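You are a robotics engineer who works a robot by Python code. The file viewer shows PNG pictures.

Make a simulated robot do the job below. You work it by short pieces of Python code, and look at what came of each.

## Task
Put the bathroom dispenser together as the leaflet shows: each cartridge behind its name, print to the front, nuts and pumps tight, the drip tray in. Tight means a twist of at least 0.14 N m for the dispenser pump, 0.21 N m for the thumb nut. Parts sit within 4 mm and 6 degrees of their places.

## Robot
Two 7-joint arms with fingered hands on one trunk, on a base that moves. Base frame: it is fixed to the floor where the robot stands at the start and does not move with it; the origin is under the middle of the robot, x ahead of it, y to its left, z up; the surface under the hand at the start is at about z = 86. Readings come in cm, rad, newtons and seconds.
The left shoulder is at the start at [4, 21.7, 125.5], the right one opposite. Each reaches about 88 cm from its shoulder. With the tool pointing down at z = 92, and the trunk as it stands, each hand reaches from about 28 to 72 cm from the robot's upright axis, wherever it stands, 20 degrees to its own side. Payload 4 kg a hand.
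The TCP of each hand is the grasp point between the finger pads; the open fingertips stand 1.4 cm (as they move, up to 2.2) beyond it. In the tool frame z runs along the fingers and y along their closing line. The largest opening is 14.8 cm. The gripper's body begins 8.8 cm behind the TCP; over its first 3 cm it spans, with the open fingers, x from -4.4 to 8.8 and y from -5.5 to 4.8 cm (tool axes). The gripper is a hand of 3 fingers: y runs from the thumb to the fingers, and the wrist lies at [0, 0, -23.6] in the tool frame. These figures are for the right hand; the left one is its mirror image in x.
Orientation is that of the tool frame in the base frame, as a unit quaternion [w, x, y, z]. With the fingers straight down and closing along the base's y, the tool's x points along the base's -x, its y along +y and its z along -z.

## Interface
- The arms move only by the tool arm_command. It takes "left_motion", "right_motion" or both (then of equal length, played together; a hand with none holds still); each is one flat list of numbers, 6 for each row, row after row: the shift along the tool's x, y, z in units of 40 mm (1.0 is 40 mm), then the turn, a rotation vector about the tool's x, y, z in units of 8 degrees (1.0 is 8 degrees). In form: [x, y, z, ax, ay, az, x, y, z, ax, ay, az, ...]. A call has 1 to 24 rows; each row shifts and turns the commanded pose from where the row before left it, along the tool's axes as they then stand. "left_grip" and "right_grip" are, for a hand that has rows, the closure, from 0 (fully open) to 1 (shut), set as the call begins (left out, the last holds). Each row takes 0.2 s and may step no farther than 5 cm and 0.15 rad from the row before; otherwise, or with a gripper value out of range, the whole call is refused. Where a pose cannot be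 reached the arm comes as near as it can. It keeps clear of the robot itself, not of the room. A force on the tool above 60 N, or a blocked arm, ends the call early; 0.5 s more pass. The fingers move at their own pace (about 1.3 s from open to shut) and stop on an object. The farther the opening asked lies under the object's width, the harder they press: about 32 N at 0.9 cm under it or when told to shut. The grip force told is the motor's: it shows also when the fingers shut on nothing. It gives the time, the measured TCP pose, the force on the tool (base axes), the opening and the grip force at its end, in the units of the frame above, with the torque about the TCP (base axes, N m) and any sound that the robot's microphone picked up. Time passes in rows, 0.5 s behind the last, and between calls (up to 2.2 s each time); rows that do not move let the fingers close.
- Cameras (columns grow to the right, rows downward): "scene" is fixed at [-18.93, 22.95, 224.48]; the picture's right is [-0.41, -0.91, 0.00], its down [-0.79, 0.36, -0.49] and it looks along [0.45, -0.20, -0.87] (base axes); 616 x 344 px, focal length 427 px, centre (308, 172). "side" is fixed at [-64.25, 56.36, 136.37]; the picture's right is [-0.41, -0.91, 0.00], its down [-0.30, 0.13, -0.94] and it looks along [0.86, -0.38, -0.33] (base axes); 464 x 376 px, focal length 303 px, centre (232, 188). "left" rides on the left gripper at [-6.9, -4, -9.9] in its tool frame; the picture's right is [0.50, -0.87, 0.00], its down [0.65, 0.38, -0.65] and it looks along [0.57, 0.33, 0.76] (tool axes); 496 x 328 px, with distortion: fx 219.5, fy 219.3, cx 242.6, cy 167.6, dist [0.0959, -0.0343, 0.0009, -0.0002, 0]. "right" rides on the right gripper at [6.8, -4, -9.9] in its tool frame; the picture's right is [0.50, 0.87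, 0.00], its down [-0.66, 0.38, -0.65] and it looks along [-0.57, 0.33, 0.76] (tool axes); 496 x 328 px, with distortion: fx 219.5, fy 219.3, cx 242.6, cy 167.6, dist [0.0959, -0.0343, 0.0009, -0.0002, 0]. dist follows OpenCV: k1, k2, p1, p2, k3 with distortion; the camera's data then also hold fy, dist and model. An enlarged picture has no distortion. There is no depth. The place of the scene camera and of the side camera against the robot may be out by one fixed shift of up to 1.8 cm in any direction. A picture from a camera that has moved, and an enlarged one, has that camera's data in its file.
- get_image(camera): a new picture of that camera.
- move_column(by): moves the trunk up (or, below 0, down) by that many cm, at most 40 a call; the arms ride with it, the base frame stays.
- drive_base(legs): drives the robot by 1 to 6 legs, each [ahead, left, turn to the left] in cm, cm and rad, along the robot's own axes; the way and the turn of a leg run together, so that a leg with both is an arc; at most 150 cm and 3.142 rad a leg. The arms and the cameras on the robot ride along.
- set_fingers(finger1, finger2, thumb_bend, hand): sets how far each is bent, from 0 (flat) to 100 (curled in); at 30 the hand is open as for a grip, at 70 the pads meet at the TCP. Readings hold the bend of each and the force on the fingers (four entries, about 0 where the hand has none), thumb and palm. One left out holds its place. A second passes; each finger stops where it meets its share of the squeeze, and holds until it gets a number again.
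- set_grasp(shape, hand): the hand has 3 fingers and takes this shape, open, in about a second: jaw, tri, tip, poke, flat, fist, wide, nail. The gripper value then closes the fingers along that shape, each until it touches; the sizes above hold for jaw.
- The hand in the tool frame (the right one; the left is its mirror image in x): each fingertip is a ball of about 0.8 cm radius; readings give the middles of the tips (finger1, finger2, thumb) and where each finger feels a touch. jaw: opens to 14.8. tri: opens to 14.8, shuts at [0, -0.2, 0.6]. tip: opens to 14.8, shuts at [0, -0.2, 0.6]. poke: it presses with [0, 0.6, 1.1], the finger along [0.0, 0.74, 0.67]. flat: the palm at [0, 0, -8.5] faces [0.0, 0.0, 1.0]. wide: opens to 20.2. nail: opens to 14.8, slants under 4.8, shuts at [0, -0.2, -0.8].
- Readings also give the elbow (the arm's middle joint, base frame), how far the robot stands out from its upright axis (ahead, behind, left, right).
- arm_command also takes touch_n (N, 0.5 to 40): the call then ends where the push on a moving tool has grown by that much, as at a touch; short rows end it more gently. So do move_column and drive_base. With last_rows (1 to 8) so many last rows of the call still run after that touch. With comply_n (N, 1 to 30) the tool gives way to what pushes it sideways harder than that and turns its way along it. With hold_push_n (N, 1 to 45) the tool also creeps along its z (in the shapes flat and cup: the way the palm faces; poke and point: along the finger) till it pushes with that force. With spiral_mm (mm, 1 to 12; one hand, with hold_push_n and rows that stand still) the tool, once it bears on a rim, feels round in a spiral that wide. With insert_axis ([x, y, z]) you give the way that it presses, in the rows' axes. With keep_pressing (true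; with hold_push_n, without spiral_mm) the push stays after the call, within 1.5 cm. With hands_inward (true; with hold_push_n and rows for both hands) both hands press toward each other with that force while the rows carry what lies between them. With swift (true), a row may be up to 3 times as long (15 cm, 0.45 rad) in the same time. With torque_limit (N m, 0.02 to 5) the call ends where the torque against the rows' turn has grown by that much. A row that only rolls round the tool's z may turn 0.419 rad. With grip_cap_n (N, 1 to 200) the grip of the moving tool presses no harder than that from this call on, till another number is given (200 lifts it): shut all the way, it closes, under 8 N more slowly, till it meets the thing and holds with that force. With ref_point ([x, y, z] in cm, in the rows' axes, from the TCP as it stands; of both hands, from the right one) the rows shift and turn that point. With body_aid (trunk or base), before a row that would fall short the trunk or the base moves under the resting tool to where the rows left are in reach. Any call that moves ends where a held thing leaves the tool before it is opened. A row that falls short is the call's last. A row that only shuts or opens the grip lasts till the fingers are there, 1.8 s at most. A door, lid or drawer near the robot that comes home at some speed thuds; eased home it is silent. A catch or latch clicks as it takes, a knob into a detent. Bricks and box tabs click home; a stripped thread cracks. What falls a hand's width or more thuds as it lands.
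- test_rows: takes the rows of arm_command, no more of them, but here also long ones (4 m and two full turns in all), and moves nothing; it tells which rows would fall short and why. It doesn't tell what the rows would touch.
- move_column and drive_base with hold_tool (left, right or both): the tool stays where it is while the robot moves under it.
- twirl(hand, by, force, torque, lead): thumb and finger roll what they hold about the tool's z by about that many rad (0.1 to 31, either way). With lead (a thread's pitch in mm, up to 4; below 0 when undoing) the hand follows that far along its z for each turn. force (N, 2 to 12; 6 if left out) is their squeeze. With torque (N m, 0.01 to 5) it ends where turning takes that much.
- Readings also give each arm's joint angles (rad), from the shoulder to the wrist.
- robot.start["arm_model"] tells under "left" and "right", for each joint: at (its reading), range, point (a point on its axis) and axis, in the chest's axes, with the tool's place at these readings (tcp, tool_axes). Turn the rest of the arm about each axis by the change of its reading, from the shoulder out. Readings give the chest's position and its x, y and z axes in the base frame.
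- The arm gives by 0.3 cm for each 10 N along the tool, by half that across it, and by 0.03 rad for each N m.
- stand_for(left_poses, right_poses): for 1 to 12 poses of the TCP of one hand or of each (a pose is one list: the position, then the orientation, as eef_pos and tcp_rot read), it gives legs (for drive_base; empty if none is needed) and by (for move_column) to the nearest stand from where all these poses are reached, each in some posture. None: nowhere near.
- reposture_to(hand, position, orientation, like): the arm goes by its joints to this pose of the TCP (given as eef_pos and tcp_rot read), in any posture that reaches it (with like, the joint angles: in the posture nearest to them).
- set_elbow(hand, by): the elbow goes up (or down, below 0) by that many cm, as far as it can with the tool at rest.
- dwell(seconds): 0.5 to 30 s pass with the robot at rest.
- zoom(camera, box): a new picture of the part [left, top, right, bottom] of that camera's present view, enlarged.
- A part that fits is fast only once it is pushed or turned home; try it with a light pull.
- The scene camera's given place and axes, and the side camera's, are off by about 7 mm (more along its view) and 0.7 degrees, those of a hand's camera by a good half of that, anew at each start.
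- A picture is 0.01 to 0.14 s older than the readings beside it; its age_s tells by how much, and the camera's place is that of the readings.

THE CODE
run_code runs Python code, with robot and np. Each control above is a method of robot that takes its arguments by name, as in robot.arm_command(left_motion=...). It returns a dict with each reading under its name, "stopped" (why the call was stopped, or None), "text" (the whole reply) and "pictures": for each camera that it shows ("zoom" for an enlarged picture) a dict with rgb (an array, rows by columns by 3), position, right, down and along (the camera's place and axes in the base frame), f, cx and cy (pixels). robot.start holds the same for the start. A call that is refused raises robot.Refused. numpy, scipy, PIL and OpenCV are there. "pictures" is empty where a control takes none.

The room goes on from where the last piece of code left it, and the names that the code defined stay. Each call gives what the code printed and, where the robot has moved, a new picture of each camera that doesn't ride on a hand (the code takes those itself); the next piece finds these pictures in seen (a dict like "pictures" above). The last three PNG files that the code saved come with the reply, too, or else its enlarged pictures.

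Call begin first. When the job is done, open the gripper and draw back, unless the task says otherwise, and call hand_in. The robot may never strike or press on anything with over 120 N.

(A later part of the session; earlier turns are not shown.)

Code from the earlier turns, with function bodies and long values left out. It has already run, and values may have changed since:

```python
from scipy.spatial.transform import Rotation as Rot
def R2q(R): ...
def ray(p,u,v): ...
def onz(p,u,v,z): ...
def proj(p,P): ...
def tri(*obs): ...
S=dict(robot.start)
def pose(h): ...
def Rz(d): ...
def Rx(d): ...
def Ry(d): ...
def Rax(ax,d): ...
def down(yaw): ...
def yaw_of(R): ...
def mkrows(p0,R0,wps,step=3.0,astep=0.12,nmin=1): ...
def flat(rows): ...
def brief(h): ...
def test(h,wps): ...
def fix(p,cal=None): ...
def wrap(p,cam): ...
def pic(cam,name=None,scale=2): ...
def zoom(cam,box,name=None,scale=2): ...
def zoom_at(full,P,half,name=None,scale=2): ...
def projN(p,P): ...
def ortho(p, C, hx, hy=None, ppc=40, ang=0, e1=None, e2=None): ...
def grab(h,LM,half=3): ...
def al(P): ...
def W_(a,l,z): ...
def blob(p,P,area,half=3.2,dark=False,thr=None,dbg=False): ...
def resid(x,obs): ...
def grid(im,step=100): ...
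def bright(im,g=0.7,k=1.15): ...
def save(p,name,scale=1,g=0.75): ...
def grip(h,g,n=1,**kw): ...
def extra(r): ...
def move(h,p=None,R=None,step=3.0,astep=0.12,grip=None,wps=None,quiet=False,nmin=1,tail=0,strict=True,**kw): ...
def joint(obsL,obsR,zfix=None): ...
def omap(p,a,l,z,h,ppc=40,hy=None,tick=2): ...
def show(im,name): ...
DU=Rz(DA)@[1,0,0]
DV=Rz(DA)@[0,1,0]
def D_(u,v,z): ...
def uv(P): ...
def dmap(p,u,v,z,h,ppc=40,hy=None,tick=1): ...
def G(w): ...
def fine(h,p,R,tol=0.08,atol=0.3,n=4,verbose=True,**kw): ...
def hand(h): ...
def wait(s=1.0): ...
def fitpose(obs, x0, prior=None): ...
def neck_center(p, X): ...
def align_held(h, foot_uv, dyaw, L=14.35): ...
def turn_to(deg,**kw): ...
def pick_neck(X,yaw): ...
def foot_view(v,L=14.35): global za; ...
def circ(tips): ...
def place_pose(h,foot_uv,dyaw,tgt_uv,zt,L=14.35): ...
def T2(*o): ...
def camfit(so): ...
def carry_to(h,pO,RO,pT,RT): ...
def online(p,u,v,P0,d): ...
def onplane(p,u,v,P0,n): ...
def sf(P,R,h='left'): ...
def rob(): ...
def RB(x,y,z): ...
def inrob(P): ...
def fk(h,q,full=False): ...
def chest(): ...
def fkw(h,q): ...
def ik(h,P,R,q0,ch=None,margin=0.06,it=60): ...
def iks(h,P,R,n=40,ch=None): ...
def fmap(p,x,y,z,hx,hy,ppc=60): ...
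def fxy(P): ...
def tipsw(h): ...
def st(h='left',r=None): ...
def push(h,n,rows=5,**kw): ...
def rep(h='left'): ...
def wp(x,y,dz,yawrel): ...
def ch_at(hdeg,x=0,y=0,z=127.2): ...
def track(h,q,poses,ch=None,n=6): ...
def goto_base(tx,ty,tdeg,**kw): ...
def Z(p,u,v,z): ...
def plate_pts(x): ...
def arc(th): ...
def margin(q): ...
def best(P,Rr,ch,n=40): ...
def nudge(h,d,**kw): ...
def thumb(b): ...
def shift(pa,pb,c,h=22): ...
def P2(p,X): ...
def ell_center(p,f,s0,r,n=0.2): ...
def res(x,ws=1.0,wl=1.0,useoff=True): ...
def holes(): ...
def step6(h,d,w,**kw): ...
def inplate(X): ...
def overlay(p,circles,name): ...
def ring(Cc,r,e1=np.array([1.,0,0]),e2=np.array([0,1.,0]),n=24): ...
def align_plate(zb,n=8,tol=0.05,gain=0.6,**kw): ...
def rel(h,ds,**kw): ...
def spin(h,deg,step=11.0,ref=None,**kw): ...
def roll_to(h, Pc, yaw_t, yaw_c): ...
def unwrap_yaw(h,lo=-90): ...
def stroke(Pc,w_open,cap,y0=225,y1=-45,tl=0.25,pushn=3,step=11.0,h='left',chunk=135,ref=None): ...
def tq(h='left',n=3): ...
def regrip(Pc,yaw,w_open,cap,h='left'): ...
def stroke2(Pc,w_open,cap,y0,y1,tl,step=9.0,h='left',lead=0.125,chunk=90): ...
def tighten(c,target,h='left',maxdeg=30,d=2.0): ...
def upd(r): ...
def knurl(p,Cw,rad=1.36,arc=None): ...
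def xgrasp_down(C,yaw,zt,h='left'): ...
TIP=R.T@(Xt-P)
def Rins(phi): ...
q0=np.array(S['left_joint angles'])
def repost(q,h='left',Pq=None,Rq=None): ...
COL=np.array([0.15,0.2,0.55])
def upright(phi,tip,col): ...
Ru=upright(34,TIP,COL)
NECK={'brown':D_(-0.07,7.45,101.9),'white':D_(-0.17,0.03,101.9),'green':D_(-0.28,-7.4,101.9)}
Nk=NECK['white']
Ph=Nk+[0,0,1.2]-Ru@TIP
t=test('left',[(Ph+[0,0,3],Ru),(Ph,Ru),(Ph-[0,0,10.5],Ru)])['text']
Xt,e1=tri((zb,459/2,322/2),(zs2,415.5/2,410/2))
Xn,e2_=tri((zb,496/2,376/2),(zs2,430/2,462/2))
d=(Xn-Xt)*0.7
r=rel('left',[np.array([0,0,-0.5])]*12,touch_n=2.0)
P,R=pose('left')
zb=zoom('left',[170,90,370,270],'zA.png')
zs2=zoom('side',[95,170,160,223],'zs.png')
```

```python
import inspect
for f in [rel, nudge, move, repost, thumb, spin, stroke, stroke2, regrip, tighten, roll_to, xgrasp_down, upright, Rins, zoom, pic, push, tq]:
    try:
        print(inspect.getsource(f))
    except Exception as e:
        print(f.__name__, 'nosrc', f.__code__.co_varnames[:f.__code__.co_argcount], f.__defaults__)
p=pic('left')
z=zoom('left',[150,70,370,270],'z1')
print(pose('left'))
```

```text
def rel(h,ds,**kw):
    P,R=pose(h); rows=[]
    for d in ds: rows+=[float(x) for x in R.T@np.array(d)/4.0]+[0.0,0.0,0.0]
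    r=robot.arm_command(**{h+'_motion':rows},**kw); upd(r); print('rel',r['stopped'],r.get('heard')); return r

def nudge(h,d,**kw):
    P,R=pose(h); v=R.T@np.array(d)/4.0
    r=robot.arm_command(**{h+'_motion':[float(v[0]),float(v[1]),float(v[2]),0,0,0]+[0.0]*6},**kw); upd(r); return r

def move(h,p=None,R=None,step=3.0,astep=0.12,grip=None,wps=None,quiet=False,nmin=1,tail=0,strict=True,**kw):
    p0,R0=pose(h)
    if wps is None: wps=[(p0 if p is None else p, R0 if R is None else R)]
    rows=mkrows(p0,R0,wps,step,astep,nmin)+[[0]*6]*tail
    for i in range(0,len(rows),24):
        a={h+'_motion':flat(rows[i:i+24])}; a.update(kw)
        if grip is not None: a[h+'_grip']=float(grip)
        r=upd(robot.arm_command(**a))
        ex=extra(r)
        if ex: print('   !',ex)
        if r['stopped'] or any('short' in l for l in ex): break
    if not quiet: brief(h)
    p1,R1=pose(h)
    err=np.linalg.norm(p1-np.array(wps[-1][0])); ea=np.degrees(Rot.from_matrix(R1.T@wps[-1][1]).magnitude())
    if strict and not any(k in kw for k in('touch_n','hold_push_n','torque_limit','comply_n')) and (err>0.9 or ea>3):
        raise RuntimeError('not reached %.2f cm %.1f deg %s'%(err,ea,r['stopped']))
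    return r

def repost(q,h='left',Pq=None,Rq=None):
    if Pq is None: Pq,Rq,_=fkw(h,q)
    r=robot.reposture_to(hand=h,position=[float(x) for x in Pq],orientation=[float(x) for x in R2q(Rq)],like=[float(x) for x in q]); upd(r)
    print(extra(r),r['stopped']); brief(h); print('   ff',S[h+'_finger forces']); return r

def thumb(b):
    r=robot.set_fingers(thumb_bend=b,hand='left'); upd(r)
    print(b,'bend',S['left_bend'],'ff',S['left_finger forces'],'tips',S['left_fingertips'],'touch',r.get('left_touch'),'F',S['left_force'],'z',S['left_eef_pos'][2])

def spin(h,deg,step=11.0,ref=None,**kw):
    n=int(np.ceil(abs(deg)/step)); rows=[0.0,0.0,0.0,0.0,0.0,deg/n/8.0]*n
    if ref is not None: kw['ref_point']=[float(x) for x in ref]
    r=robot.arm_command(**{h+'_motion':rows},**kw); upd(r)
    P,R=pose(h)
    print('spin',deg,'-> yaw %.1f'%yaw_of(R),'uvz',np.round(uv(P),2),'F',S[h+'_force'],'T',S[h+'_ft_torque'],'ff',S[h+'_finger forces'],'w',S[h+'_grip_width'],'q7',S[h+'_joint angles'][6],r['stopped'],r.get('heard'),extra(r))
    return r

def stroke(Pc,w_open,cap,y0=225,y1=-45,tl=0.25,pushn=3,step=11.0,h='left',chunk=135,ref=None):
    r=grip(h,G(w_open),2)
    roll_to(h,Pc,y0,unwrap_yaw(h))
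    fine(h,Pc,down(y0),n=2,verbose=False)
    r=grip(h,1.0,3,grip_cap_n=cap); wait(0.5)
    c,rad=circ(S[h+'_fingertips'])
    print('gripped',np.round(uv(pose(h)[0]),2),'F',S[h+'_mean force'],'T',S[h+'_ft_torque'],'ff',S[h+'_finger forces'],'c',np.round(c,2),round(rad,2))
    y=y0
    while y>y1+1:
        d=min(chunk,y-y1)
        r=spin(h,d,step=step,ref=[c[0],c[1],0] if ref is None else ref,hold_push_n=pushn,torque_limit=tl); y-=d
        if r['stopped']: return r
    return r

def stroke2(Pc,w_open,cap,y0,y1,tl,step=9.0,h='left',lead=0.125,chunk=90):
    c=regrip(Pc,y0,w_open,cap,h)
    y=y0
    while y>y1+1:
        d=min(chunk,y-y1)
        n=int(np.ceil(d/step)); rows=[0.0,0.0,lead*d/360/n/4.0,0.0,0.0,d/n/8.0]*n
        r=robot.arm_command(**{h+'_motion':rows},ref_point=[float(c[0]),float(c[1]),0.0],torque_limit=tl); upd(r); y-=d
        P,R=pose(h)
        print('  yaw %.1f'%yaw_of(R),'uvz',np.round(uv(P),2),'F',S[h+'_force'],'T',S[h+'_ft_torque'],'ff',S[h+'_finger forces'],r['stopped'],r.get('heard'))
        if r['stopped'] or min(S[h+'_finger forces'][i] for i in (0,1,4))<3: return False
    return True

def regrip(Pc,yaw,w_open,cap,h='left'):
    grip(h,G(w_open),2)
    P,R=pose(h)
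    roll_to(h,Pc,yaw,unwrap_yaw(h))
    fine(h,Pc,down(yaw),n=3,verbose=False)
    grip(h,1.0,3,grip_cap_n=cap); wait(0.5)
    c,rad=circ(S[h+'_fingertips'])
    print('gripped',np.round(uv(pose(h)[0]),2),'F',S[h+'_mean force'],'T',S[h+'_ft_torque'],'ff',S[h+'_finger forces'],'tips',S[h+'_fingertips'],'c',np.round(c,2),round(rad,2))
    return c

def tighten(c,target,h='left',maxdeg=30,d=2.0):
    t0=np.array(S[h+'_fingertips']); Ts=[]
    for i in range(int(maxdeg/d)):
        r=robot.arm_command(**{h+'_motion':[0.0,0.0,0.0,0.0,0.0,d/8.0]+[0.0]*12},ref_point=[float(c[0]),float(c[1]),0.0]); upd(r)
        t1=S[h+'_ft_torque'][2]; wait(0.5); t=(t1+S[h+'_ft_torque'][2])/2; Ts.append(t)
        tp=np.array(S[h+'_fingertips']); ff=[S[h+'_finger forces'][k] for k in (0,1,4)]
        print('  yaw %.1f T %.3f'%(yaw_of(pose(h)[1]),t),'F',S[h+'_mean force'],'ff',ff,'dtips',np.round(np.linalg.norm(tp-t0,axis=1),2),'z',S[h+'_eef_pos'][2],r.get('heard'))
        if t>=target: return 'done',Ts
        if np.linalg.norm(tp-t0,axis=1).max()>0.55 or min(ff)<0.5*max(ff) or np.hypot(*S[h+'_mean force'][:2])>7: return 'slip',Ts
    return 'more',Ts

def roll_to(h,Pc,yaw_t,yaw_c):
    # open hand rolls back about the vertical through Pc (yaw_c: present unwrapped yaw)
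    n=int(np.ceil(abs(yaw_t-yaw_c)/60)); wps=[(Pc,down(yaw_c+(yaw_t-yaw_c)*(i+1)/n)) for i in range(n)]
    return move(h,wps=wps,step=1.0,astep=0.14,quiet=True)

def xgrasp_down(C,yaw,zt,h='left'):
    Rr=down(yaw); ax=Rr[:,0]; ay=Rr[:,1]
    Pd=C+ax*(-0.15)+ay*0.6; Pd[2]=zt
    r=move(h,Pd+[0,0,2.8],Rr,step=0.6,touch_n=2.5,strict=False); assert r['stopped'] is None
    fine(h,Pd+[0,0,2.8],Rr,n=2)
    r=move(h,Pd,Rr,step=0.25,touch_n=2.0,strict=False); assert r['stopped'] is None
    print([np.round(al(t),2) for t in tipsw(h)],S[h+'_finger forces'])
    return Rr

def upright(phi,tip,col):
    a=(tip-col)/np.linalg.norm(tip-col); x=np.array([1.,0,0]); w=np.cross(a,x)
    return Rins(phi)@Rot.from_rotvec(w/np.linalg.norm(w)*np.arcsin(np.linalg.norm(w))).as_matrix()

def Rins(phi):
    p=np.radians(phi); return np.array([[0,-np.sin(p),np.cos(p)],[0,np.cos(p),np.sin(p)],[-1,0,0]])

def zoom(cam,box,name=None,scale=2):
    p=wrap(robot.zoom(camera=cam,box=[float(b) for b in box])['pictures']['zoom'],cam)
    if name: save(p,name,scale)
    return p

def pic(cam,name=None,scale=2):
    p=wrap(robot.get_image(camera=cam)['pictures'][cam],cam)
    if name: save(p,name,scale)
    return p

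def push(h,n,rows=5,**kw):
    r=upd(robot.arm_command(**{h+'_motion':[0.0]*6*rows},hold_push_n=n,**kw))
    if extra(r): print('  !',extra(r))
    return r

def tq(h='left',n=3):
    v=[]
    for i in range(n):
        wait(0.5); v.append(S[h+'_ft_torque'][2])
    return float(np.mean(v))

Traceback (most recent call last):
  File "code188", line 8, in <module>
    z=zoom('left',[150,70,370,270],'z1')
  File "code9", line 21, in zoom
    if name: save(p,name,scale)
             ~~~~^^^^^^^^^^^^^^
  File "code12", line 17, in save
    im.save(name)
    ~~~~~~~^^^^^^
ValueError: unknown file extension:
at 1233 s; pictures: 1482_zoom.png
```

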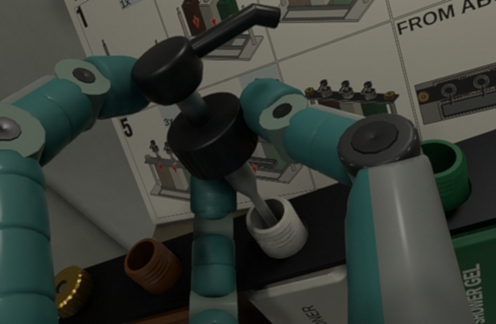

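```python
print(pose('left'), uv(pose('left')[0]))
P,R=pose('left')
print('col',uv(P+R@COL),'tips',[np.round(uv(t),2) for t in tipsw('left')])
d=DU*0.2+DV*(-0.1)
print(DU,DV)
r=rel('left',[np.array([d[0],d[1],-0.2])]+[[0,0,-0.25]]*6,touch_n=2.0)
brief('left'); P,R=pose('left'); print('col',uv(P+R@COL),S['left_finger forces'])
p=pic('left','l.png'); z=zoom('left',[150,70,370,270],'z1.png')
```

```text
(array([ 29.86,  49.85, 107.61]), array([[ 0.006, -0.553,  0.833],
       [-0.041,  0.832,  0.553],
       [-0.999, -0.038, -0.017]])) [ -0.968  -0.032 107.61 ]
col [ -0.419   0.156 107.443] tips [array([ -0.27,   1.87, 110.55]), array([ -0.31,   1.19, 105.47]), array([ -0.25,  -1.89, 107.61])]
[0.827 0.563 0.   ] [-0.563  0.827  0.   ]
rel None None
left t 1235.3 p [ 30.11  49.82 105.88] yaw 36.0 tilt 89.0 F [0.4, 0.1, 0.1] T [-0.01, -0.02, -0.02] w 3.18 ff 10.5 q [1.388, 0.88, -1.998, 2.066, 0.098, -1.751, -2.133] elb [-8.02, 53.9, 119.19] stop None
col [ -0.23   -0.008 105.713] [4.7, 5.8, 0.0, 0.0, 10.5, 0.0]
at 1235 s; pictures: scene, side, l.png, z1.png
```

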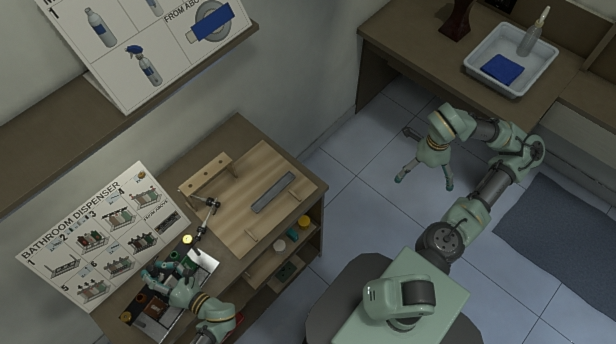

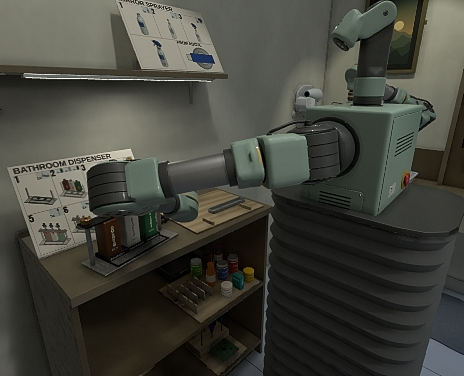

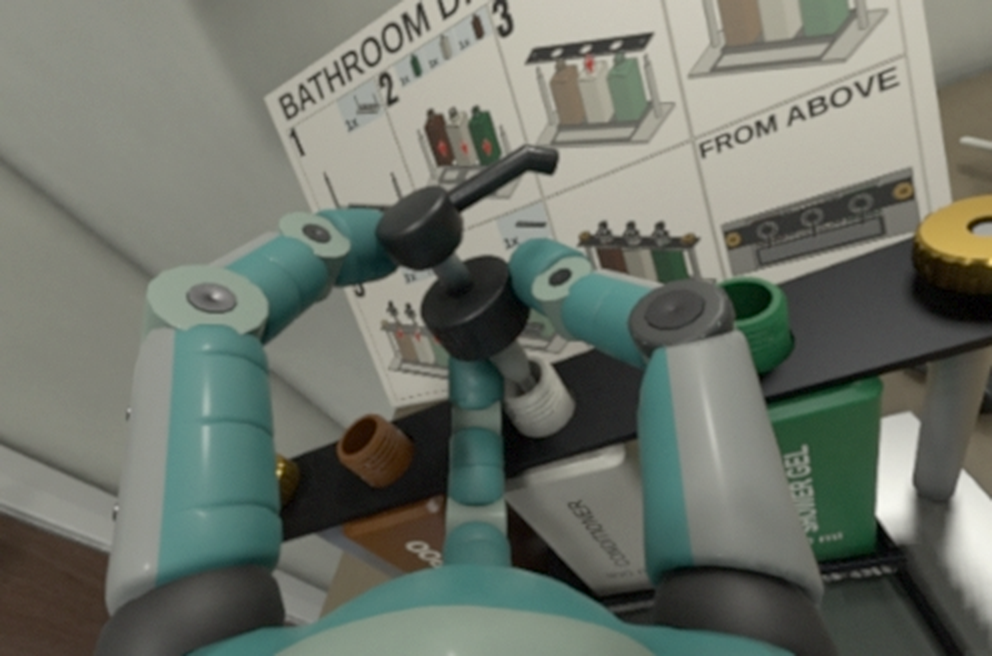

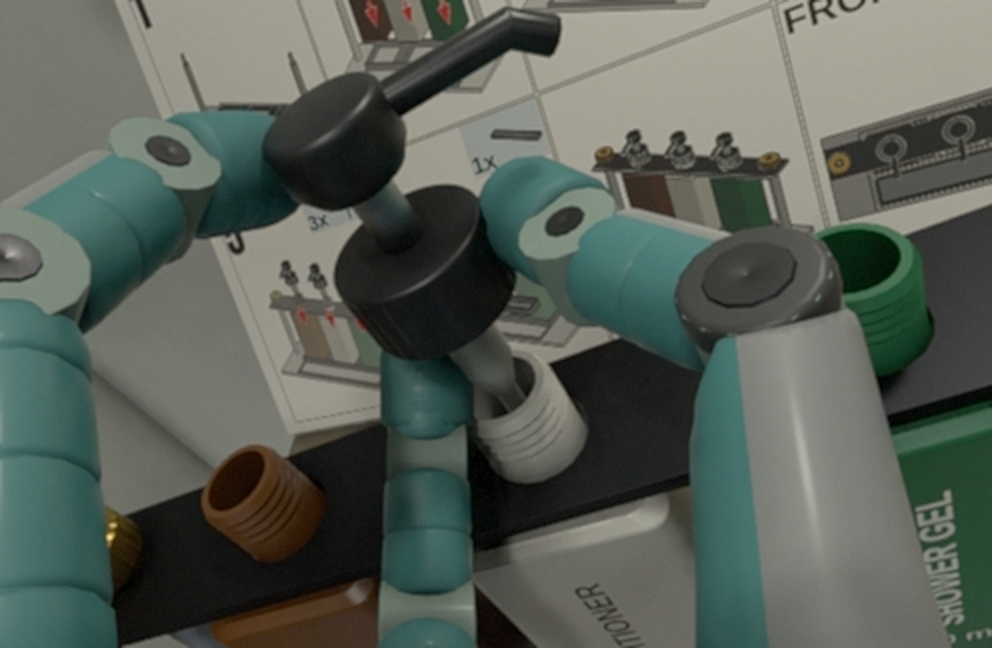

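```python
r=rel('left',[[0,0,-0.15]]*5,touch_n=1.6)
brief('left'); P,R=pose('left'); print('col',uv(P+R@COL),S['left_finger forces'],S['left_fingertips'],r.get('left_touch'))
p=pic('left','l.png'); z=zoom('left',[150,70,370,270],'z1.png'); z=zoom('side',[70,180,170,261],'z2.png')
```

```text
rel stopped in row 5 (left hand): the force on the tool changed by as much as was asked; the commanded pose now lies on the row's line, as far along as the tool got None
left t 1236.9 p [ 30.04  50.08 105.54] yaw 35.9 tilt 89.0 F [-0.6, 1.8, 2.0] T [0.09, 0.05, 0.0] w 3.31 ff 6.1 q [1.379, 0.876, -2.0, 2.054, 0.089, -1.745, -2.129] elb [-8.14, 53.61, 118.86] stop stopped in row 5 (left hand): the force on the tool changed by as much as was asked; the commanded pose now lies on the row's line, as far along as the tool got
col [ -0.142   0.248 105.373] [1.7, 5.2, 0.1, 0.0, 4.2, 0.0] [[-2.84, 2.05, 0.48], [2.14, 1.35, 0.53], [0.03, -1.89, 0.54]] [[-2.79, 1.3, 0.27], [2.67, 0.94, 0.3], [-0.03, -1.34, 0.55]]
at 1237 s; pictures: scene, side, l.png, z1.png, z2.png
```

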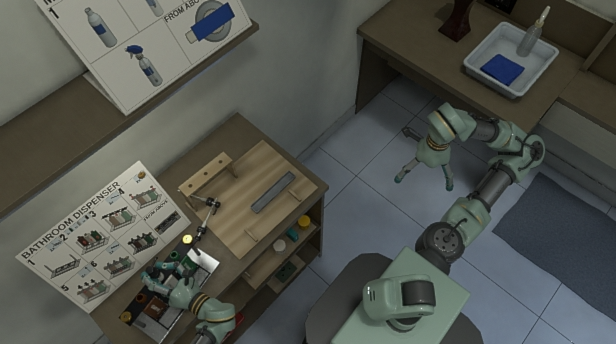

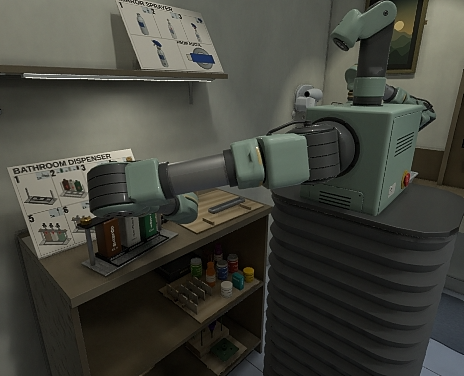

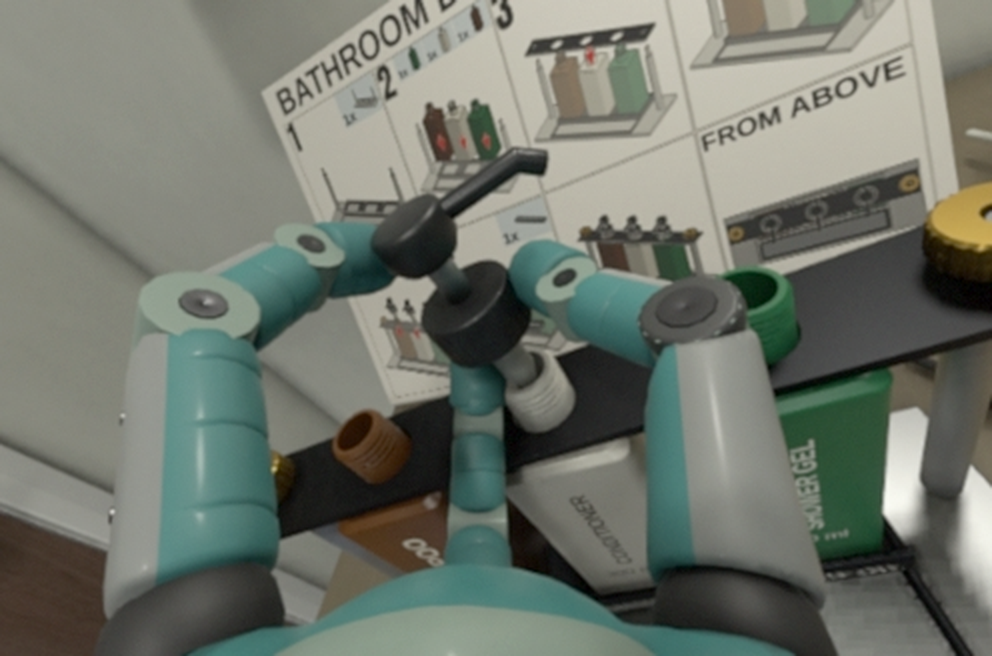

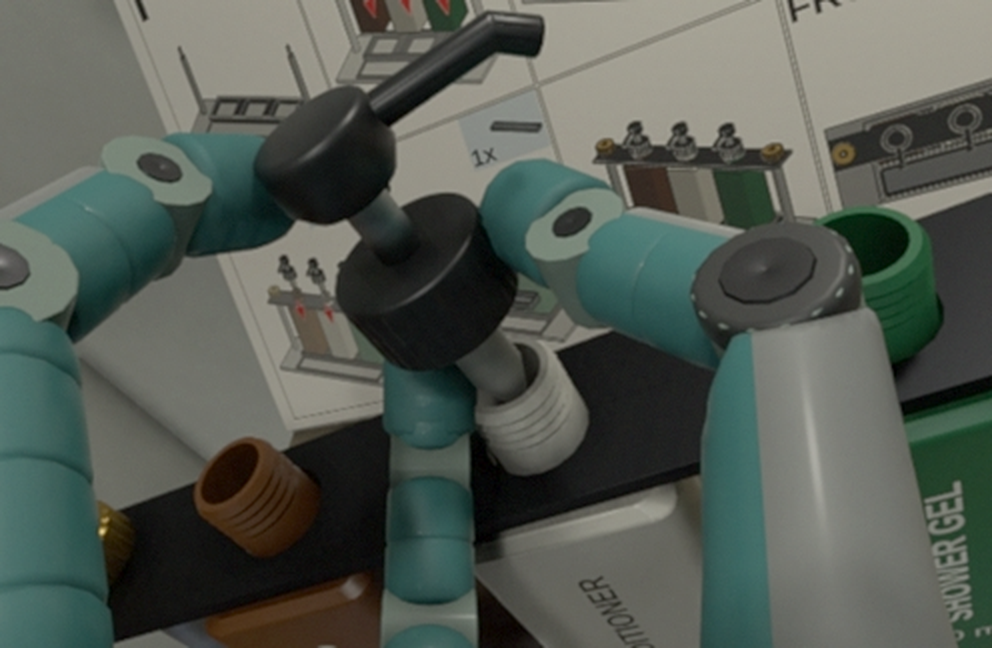

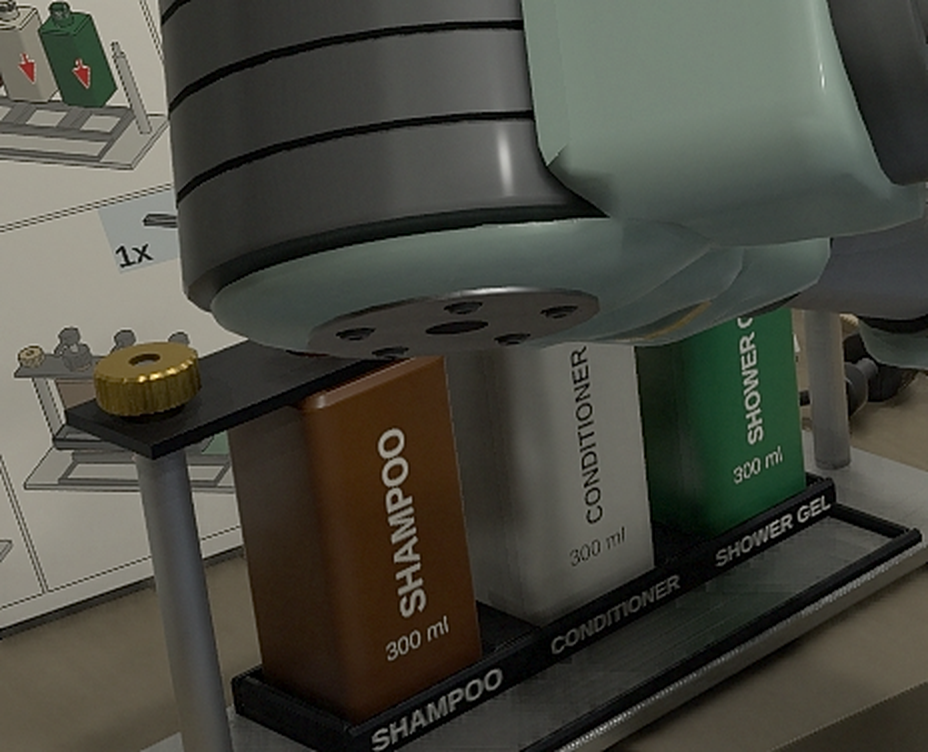

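```python
r=rel('left',[[0,0,0.2],[0,0,0]])
brief('left')
for b in (62,59,55): thumb(b)
z=zoom('left',[150,70,370,270],'z1.png')
for f1,f2 in ((54,58),(51,55),(48,50)):
    r=robot.set_fingers(finger1=f1,finger2=f2,hand='left'); upd(r); print(S['left_finger forces'],S['left_fingertips'],S['left_force'])
z=zoom('left',[150,70,370,270],'z2.png')
```

```text
rel None None
left t 1238.0 p [ 30.27  49.9  105.56] yaw 35.8 tilt 89.0 F [-0.3, -0.3, 0.1] T [0.02, 0.0, -0.02] w 3.21 ff 8.1 q [1.382, 0.88, -1.998, 2.059, 0.091, -1.745, -2.131] elb [-8.13, 53.74, 119.17] stop None
62 bend [56.0, 61.0, 62.0] ff [0.0, 0.1, 0.0, 0.1, 0.0, 0.1] tips [[-2.9, 1.63, 0.54], [2.1, 1.47, 0.72], [0.01, -2.48, 0.7]] touch None F [-0.3, -0.6, -0.5] z 105.53
59 bend [56.0, 62.0, 59.0] ff [0.1, 0.1, 0.1, 0.0, 0.1, 0.0] tips [[-2.9, 1.63, 0.54], [2.0, 1.11, 0.59], [-0.05, -2.93, 0.64]] touch None F [-0.1, -0.6, 0.1] z 105.54
55 bend [56.0, 61.0, 55.0] ff [0.0, 0.4, 0.0, 0.0, 0.0, 0.0] tips [[-2.9, 1.63, 0.54], [2.19, 1.23, 0.52], [0.13, -3.44, 0.58]] touch [None, [2.59, 1.08, 0.2], None] F [-0.2, 0.7, -0.2] z 105.54
[0.0, 2.2, 0.0, 0.1, 0.0, 0.0] [[-3.29, 1.9, 0.57], [2.3, 1.1, 0.74], [0.13, -3.44, 0.58]] [-1.8, 1.3, 0.1]
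[0.0, 3.8, 0.0, 0.0, 0.0, 0.0] [[-3.7, 2.09, 0.6], [3.38, 1.64, 1.11], [0.13, -3.44, 0.58]] [-2.5, 3.7, -1.1]
[0.0, 3.1, 0.1, 0.1, 0.1, 0.0] [[-4.15, 2.37, 0.61], [3.62, 1.66, 1.39], [0.13, -3.44, 0.58]] [-2.6, 2.3, -0.3]
at 1247 s; pictures: scene, side, z1.png, z2.png
```

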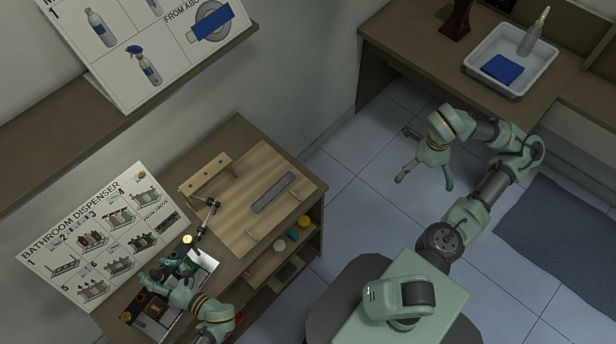

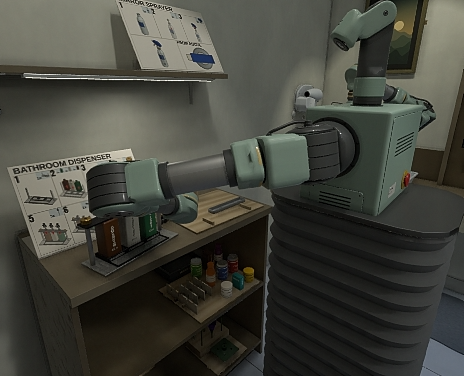

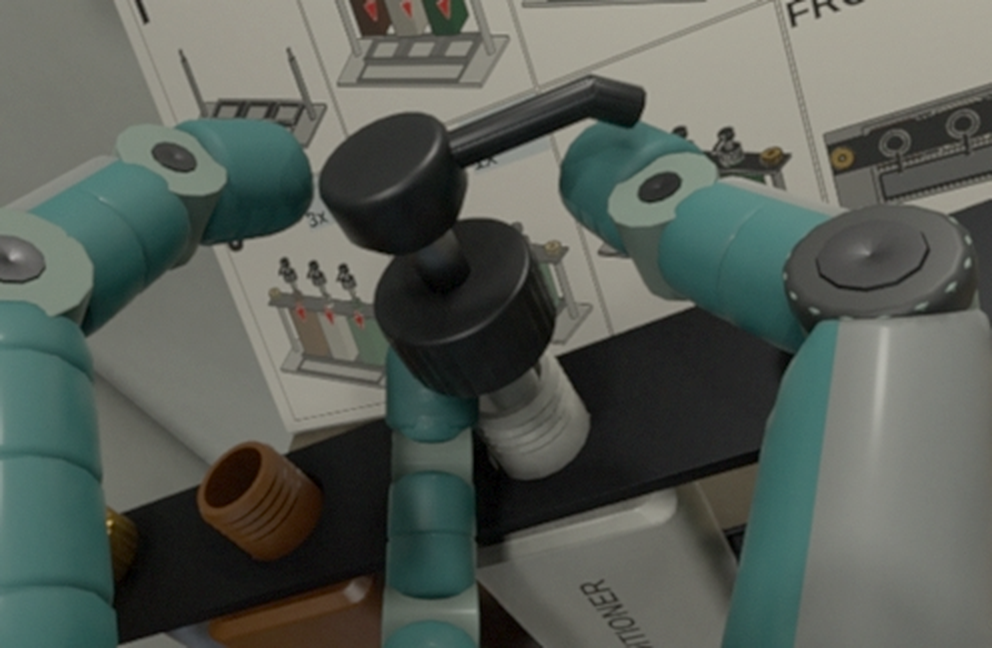

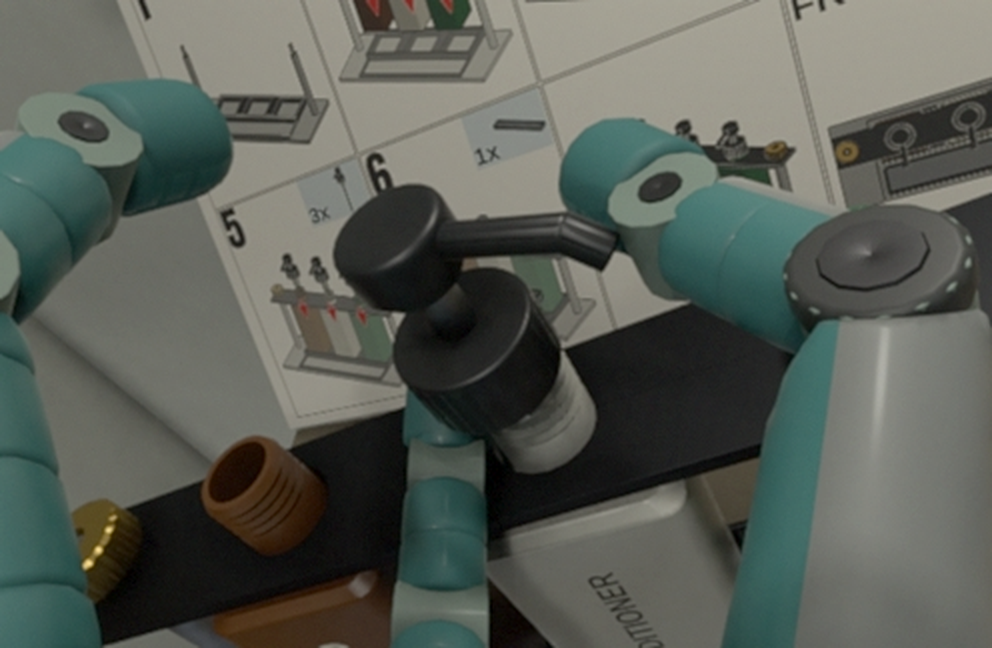

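```python
thumb(42)
v=np.array([DV[0],DV[1],0])
r=rel('left',[v*0.2+[0,0,0.03]]*6+[[0,0,0]])
brief('left'); print(S['left_finger forces'],S['left_fingertips'],r.get('left_touch'))
z=zoom('left',[150,70,370,270],'z2.png')
```

```text
42 bend [48.0, 51.0, 43.0] ff [0.0, 6.3, 0.1, 0.1, 0.0, 0.1] tips [[-4.15, 2.37, 0.61], [3.66, 1.65, 1.11], [0.04, -6.0, 0.61]] touch [None, [5.54, 2.38, -1.63], None] F [0.0, 2.3, 1.7] z 105.54
rel None None
left t 1250.5 p [ 29.4   50.83 105.91] yaw 35.6 tilt 89.0 F [0.3, -0.2, 1.5] T [0.01, 0.02, 0.01] w 7.86 ff 0.5 q [1.395, 0.911, -2.009, 2.068, 0.072, -1.714, -2.136] elb [-9.22, 54.13, 119.4] stop None
[0.1, 1.4, 0.1, 0.0, 0.0, 0.1] [[-4.15, 2.37, 0.61], [3.66, 2.24, 0.53], [0.04, -6.0, 0.61]] [None, [5.83, 3.02, -1.53], None]
at 1250 s; pictures: scene, side, z2.png
```

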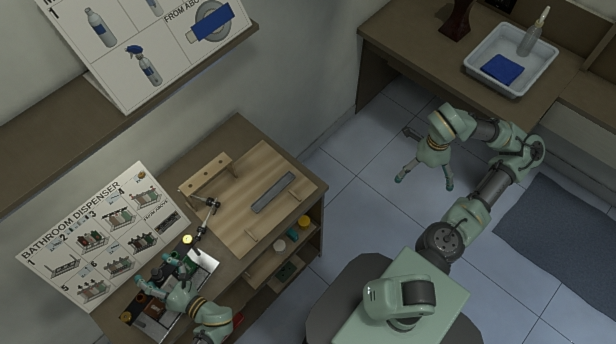

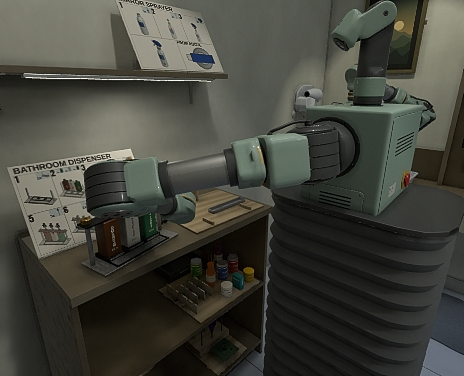

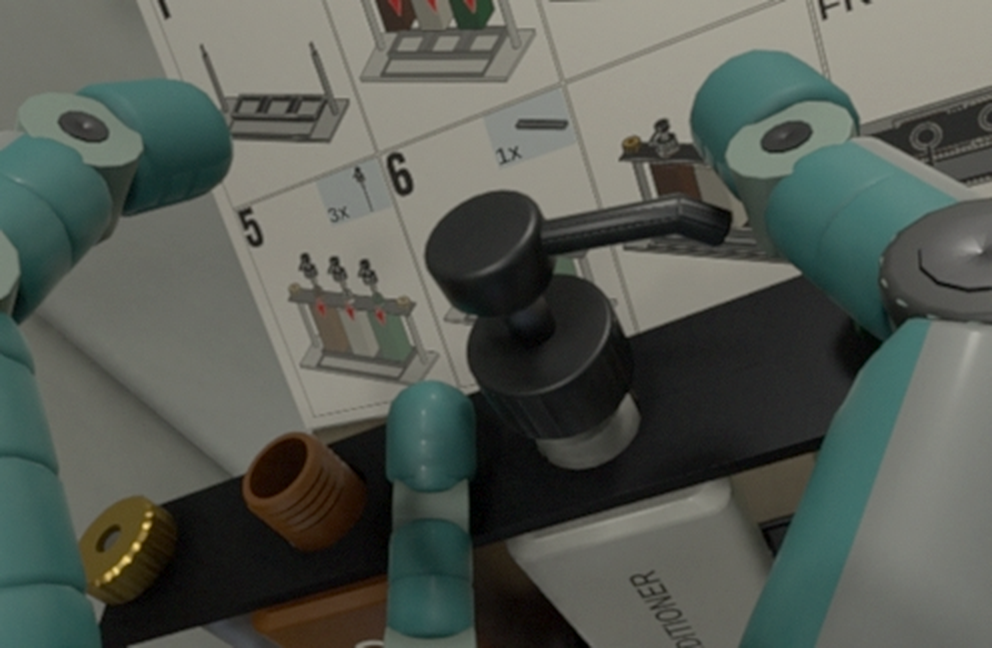

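```python
r=rel('left',[[0,0,0.4],[0,0,0.4]]); thumb(35)
u=np.array([DU[0],DU[1],0])
r=rel('left',[-u*0.8+[0,0,0.1]]*8,touch_n=3)
brief('left'); print(S['left_finger forces'])
p=pic('left','l.png')
print(test('left',[(D_(-7,-2,122),pose('left')[1])])['text'])
```

```text
rel None None
35 bend [48.0, 50.0, 37.0] ff [0.0, 0.1, 0.0, 0.0, 0.0, 0.0] tips [[-4.15, 2.37, 0.61], [3.9, 2.22, 0.6], [0.03, -7.48, 0.63]] touch None F [0.4, -0.3, -0.3] z 106.67
rel None None
left t 1255.6 p [ 24.28  47.34 107.52] yaw 35.9 tilt 88.9 F [0.1, 0.3, -0.4] T [-0.01, 0.04, 0.0] w 9.28 ff 0.1 q [1.325, 0.981, -1.957, 2.307, 0.124, -1.929, -2.155] elb [-11.72, 54.79, 118.32] stop None
[0.0, 0.0, 0.1, 0.0, 0.1, 0.0]
every row is in reach
left fingertips at the last pose, as now bent (base frame): [[25.1, 47.2, 126.1], [25.2, 46.7, 118.0], [30.6, 38.8, 122.3]]
at 1256 s; pictures: scene, side, l.png
```

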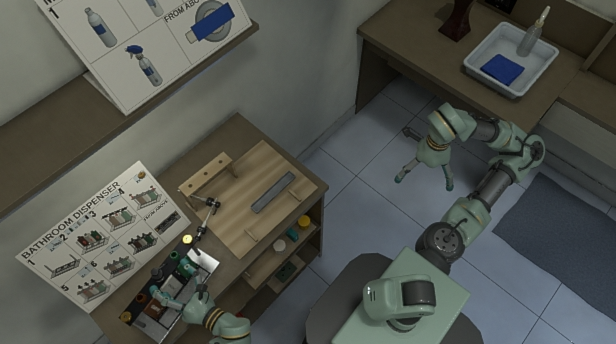

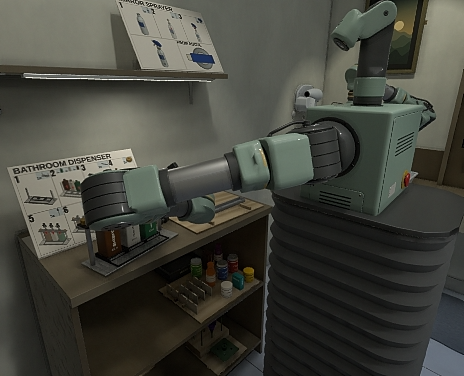

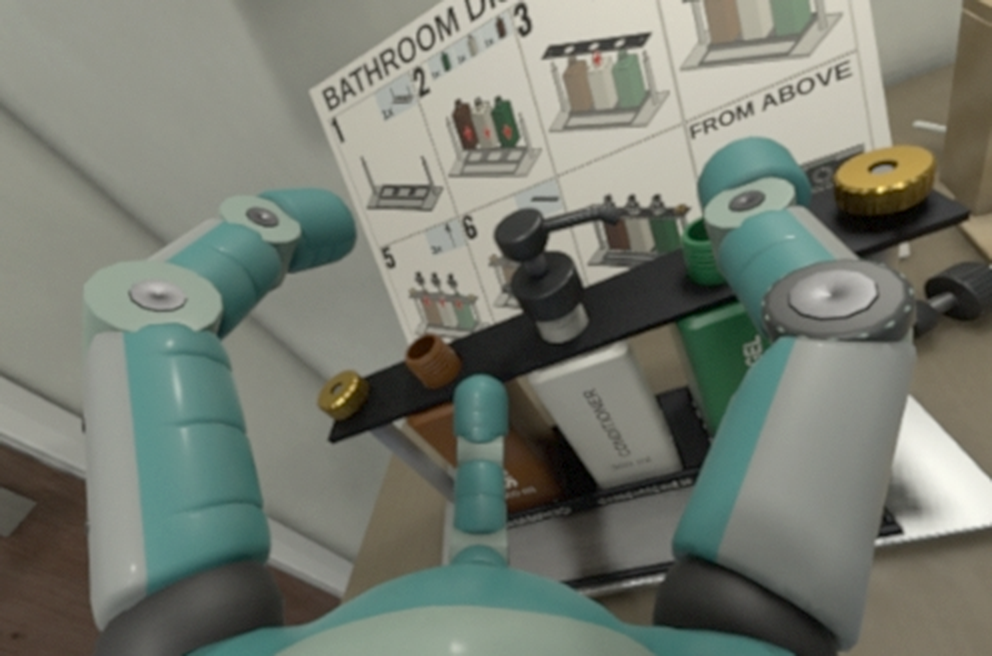

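```python
R=pose('left')[1]
r=move('left',wps=[(D_(-7.3,1.2,116),R),(D_(-4,-10,123),R)],step=2.0)
qn=np.array(S['left_joint angles']); print(qn)
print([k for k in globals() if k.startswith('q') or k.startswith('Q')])
for nm in ['q0','q1']:
    print(nm,np.round(globals()[nm],2))
import inspect
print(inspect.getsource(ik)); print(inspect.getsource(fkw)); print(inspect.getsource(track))
```

```text
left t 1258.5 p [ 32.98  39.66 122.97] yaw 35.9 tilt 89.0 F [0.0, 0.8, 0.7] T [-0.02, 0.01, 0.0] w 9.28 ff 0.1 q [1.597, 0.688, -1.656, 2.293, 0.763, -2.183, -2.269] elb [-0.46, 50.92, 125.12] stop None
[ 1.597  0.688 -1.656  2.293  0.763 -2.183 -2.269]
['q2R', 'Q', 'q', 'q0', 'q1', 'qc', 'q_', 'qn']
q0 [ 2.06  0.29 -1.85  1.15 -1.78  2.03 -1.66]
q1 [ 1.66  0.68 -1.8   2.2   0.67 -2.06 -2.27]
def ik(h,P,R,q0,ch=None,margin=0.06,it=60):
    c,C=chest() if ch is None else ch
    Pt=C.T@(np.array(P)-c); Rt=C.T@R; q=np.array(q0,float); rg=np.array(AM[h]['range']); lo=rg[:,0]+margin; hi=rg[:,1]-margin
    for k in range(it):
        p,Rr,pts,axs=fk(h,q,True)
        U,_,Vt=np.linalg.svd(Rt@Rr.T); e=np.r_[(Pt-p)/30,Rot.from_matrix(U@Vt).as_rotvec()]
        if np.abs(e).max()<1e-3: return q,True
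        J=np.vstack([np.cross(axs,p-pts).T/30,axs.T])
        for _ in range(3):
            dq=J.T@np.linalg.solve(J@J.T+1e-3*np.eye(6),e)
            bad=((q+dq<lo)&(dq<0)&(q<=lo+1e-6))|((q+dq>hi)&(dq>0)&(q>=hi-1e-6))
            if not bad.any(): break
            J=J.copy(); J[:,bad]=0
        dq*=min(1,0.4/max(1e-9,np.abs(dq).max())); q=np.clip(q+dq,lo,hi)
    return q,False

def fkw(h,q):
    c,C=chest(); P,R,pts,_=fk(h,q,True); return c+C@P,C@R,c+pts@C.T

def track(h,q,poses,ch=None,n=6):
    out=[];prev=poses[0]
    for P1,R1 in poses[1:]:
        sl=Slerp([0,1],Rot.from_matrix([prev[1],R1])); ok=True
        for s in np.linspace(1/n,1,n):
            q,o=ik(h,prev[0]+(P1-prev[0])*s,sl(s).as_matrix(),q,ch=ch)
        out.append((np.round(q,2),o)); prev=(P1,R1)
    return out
at 1259 s; pictures: scene, side
```

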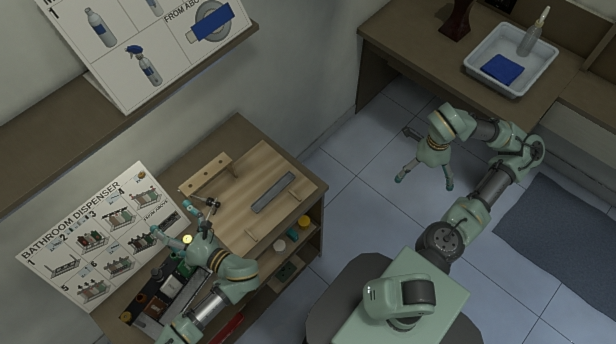

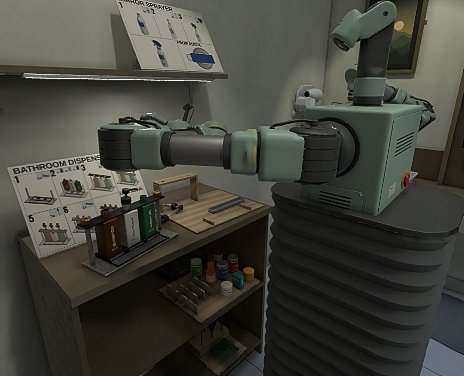

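```python
for s in np.linspace(0,1,11):
    q=qn+(q0-qn)*s; P,R,pts=fkw('left',q)
    print(round(s,1),np.round(al(P),1),'z-axis',np.round(R[:,2],2),'wrist',np.round(al(pts[-1]),1),'elb',np.round(al(pts[3]),1))
```

```text
0.0 [ 45.   24.3 123.3] z-axis [ 0.83  0.56 -0.01] wrist [ 27.3  20.6 123.5] elb [ 18.3  47.1 125.6]
0.1 [ 48.4  18.5 125.6] z-axis [0.93 0.36 0.04] wrist [ 30.4  18.7 124.9] elb [ 19.1  46.  127. ]
0.2 [ 50.2  11.8 128.8] z-axis [0.99 0.11 0.12] wrist [ 33.   16.6 126.6] elb [ 19.8  44.8 128.4]
0.3 [ 50.    5.1 131.4] z-axis [ 0.97 -0.18  0.17] wrist [ 35.   14.7 128.3] elb [ 20.4  43.5 129.9]
0.4 [ 48.2  -0.5 132.1] z-axis [ 0.88 -0.45  0.12] wrist [ 36.5  13.1 129.8] elb [ 20.8  42.3 131.5]
0.5 [ 46.1  -4.  130.1] z-axis [ 0.76 -0.65 -0.05] wrist [ 37.8  12.1 130.9] elb [ 21.2  41.  133.1]
0.6 [ 44.6  -4.4 126.1] z-axis [ 0.62 -0.72 -0.31] wrist [ 39.1  11.9 131.7] elb [ 21.4  39.7 134.7]
0.7 [ 44.3  -1.5 121.9] z-axis [ 0.49 -0.64 -0.59] wrist [ 40.4  12.5 132.6] elb [ 21.5  38.3 136.3]
0.8 [ 44.5   4.2 119.1] z-axis [ 0.35 -0.44 -0.83] wrist [ 41.7  13.9 134.1] elb [ 21.4  36.9 137.9]
0.9 [ 44.4  11.1 118.9] z-axis [ 0.19 -0.19 -0.96] wrist [ 42.5  15.6 136.3] elb [ 21.2  35.5 139.5]
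1.0 [ 42.9  17.3 121.1] z-axis [ 0.    0.01 -1.  ] wrist [ 42.8  17.2 139.2] elb [ 20.9  34.1 141.1]
at 1259 s; pictures: none, as the robot has not moved
```

```python
r=repost(qn+(q0-qn)*0.35)
r=repost(q0)
```

```text
[] None
left t 1261.2 p [ 44.89  20.32 131.89] yaw 8.1 tilt 99.3 F [-0.1, -0.2, 0.3] T [-0.03, -0.02, 0.02] w 9.27 ff 0.1 q [1.759, 0.546, -1.714, 1.911, -0.099, -0.728, -2.075] elb [3.04, 48.0, 130.53] stop None
   ff [0.1, 0.0, 0.1, 0.0, 0.0, 0.0]
[] None
left t 1265.5 p [ 33.25  32.19 121.23] yaw 12.9 tilt 0.4 F [-0.1, -0.6, 0.2] T [0.0, -0.03, 0.02] w 9.27 ff 0.0 q [2.084, 0.295, -1.874, 1.173, -1.737, 2.0, -1.628] elb [6.05, 39.75, 141.88] stop None
   ff [0.0, 0.1, 0.0, 0.0, 0.1, 0.1]
at 1266 s; pictures: scene, side
```

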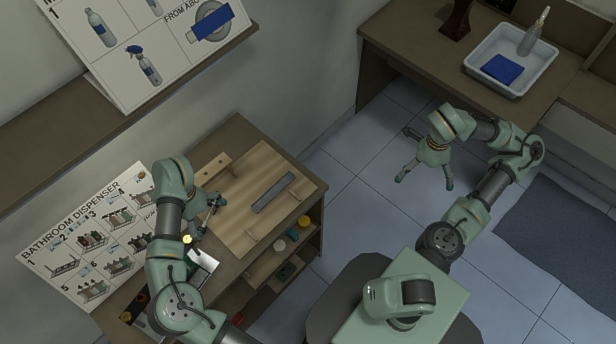

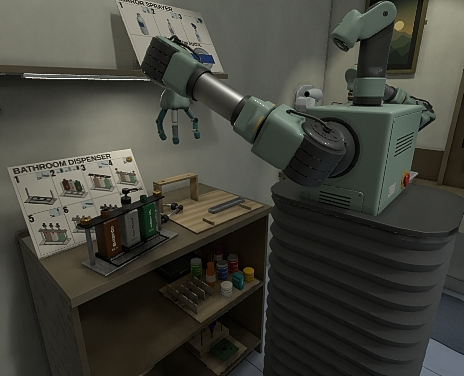

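```python
r=goto_base(0,0,25.4,hold_tool='left'); brief('left')
r=robot.set_grasp(shape='tip',hand='left'); upd(r)
zs=zoom('side',[95,170,160,223],'z1.png')
zc=zoom_at('scene',D_(-0.2,0,104),22,'z2.png') if False else None
```

```text
[] None [-0.14, 0.36, 0.443]
left t 1269.0 p [ 33.41  32.1  121.15] yaw 12.9 tilt 0.6 F [0.1, 0.3, -0.3] T [0.01, -0.02, 0.02] w 9.27 ff 0.1 q [2.152, 0.595, -1.73, 1.827, -1.728, 1.981, -1.236] elb [11.24, 49.12, 142.29] stop None
at 1270 s; pictures: scene, side, z1.png
```

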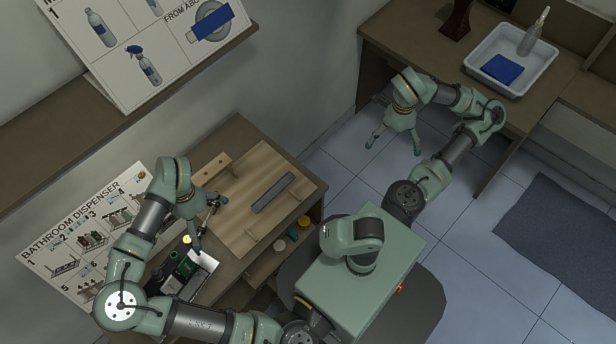

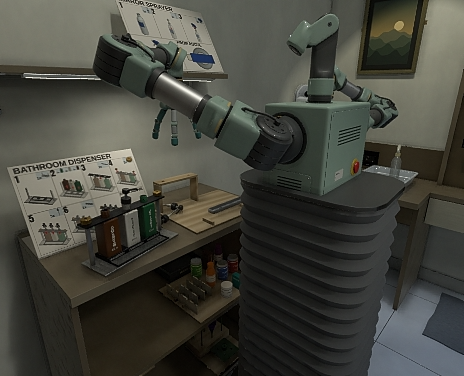

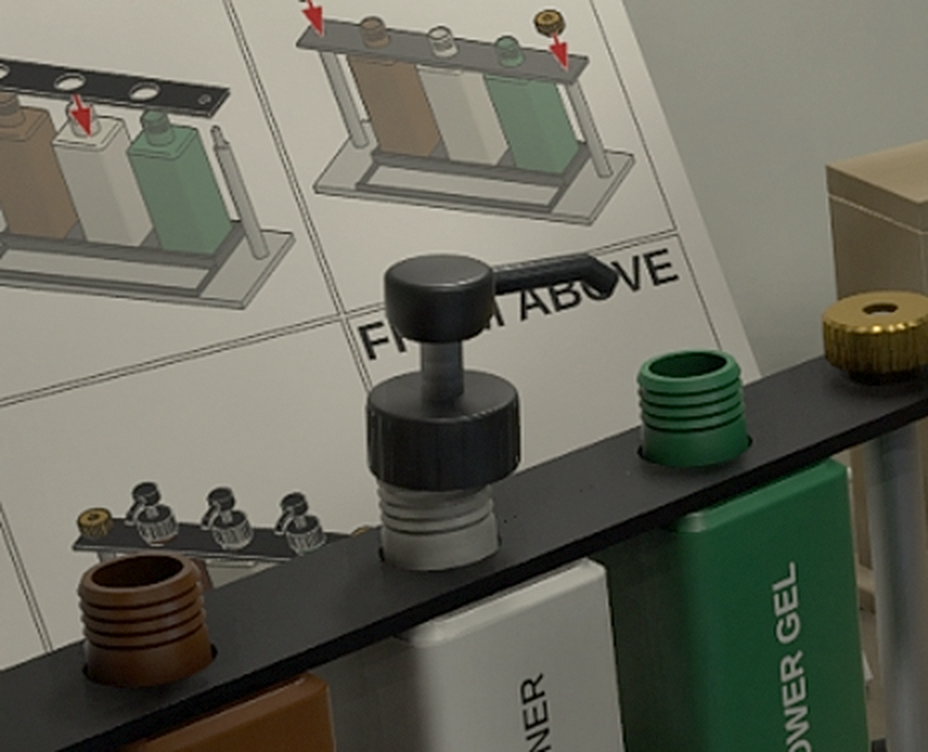

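```python
print(NECK)
Pw=D_(-0.2,0.02,113)
grip('left',G(5.0),2,grip_cap_n=30)
wps=[(D_(-1,-8,118),down(60)),(D_(-0.2,0.02,115),down(130)),(D_(-0.2,0.02,111),down(199))]
print(test('left',wps)['text'])
r=move('left',wps=wps,step=2.0,astep=0.14)
pl=pic('left','l.png'); zl=zoom('left',[150,90,370,290],'z1.png'); zs=zoom('side',[95,170,160,223],'z2.png')
```

```text
{'brown': array([ 26.391,  56.539, 101.9  ]), 'white': array([ 30.485,  50.351, 101.9  ]), 'green': array([ 34.577,  44.148, 101.9  ])}
every row is in reach
left fingertips at the last pose, as now bent (base frame): [[28.3, 48.0, 110.3], [33.6, 49.8, 110.3], [29.3, 53.5, 110.3]]
left t 1277.5 p [ 30.4   50.26 110.95] yaw -161.0 tilt 0.4 F [-0.2, 0.5, 0.1] T [0.03, 0.0, 0.03] w 4.87 ff 0.1 q [1.827, 0.955, -1.628, 1.73, -2.117, 2.101, 1.527] elb [3.35, 56.94, 130.87] stop None
at 1277 s; pictures: scene, side, l.png, z1.png, z2.png
```

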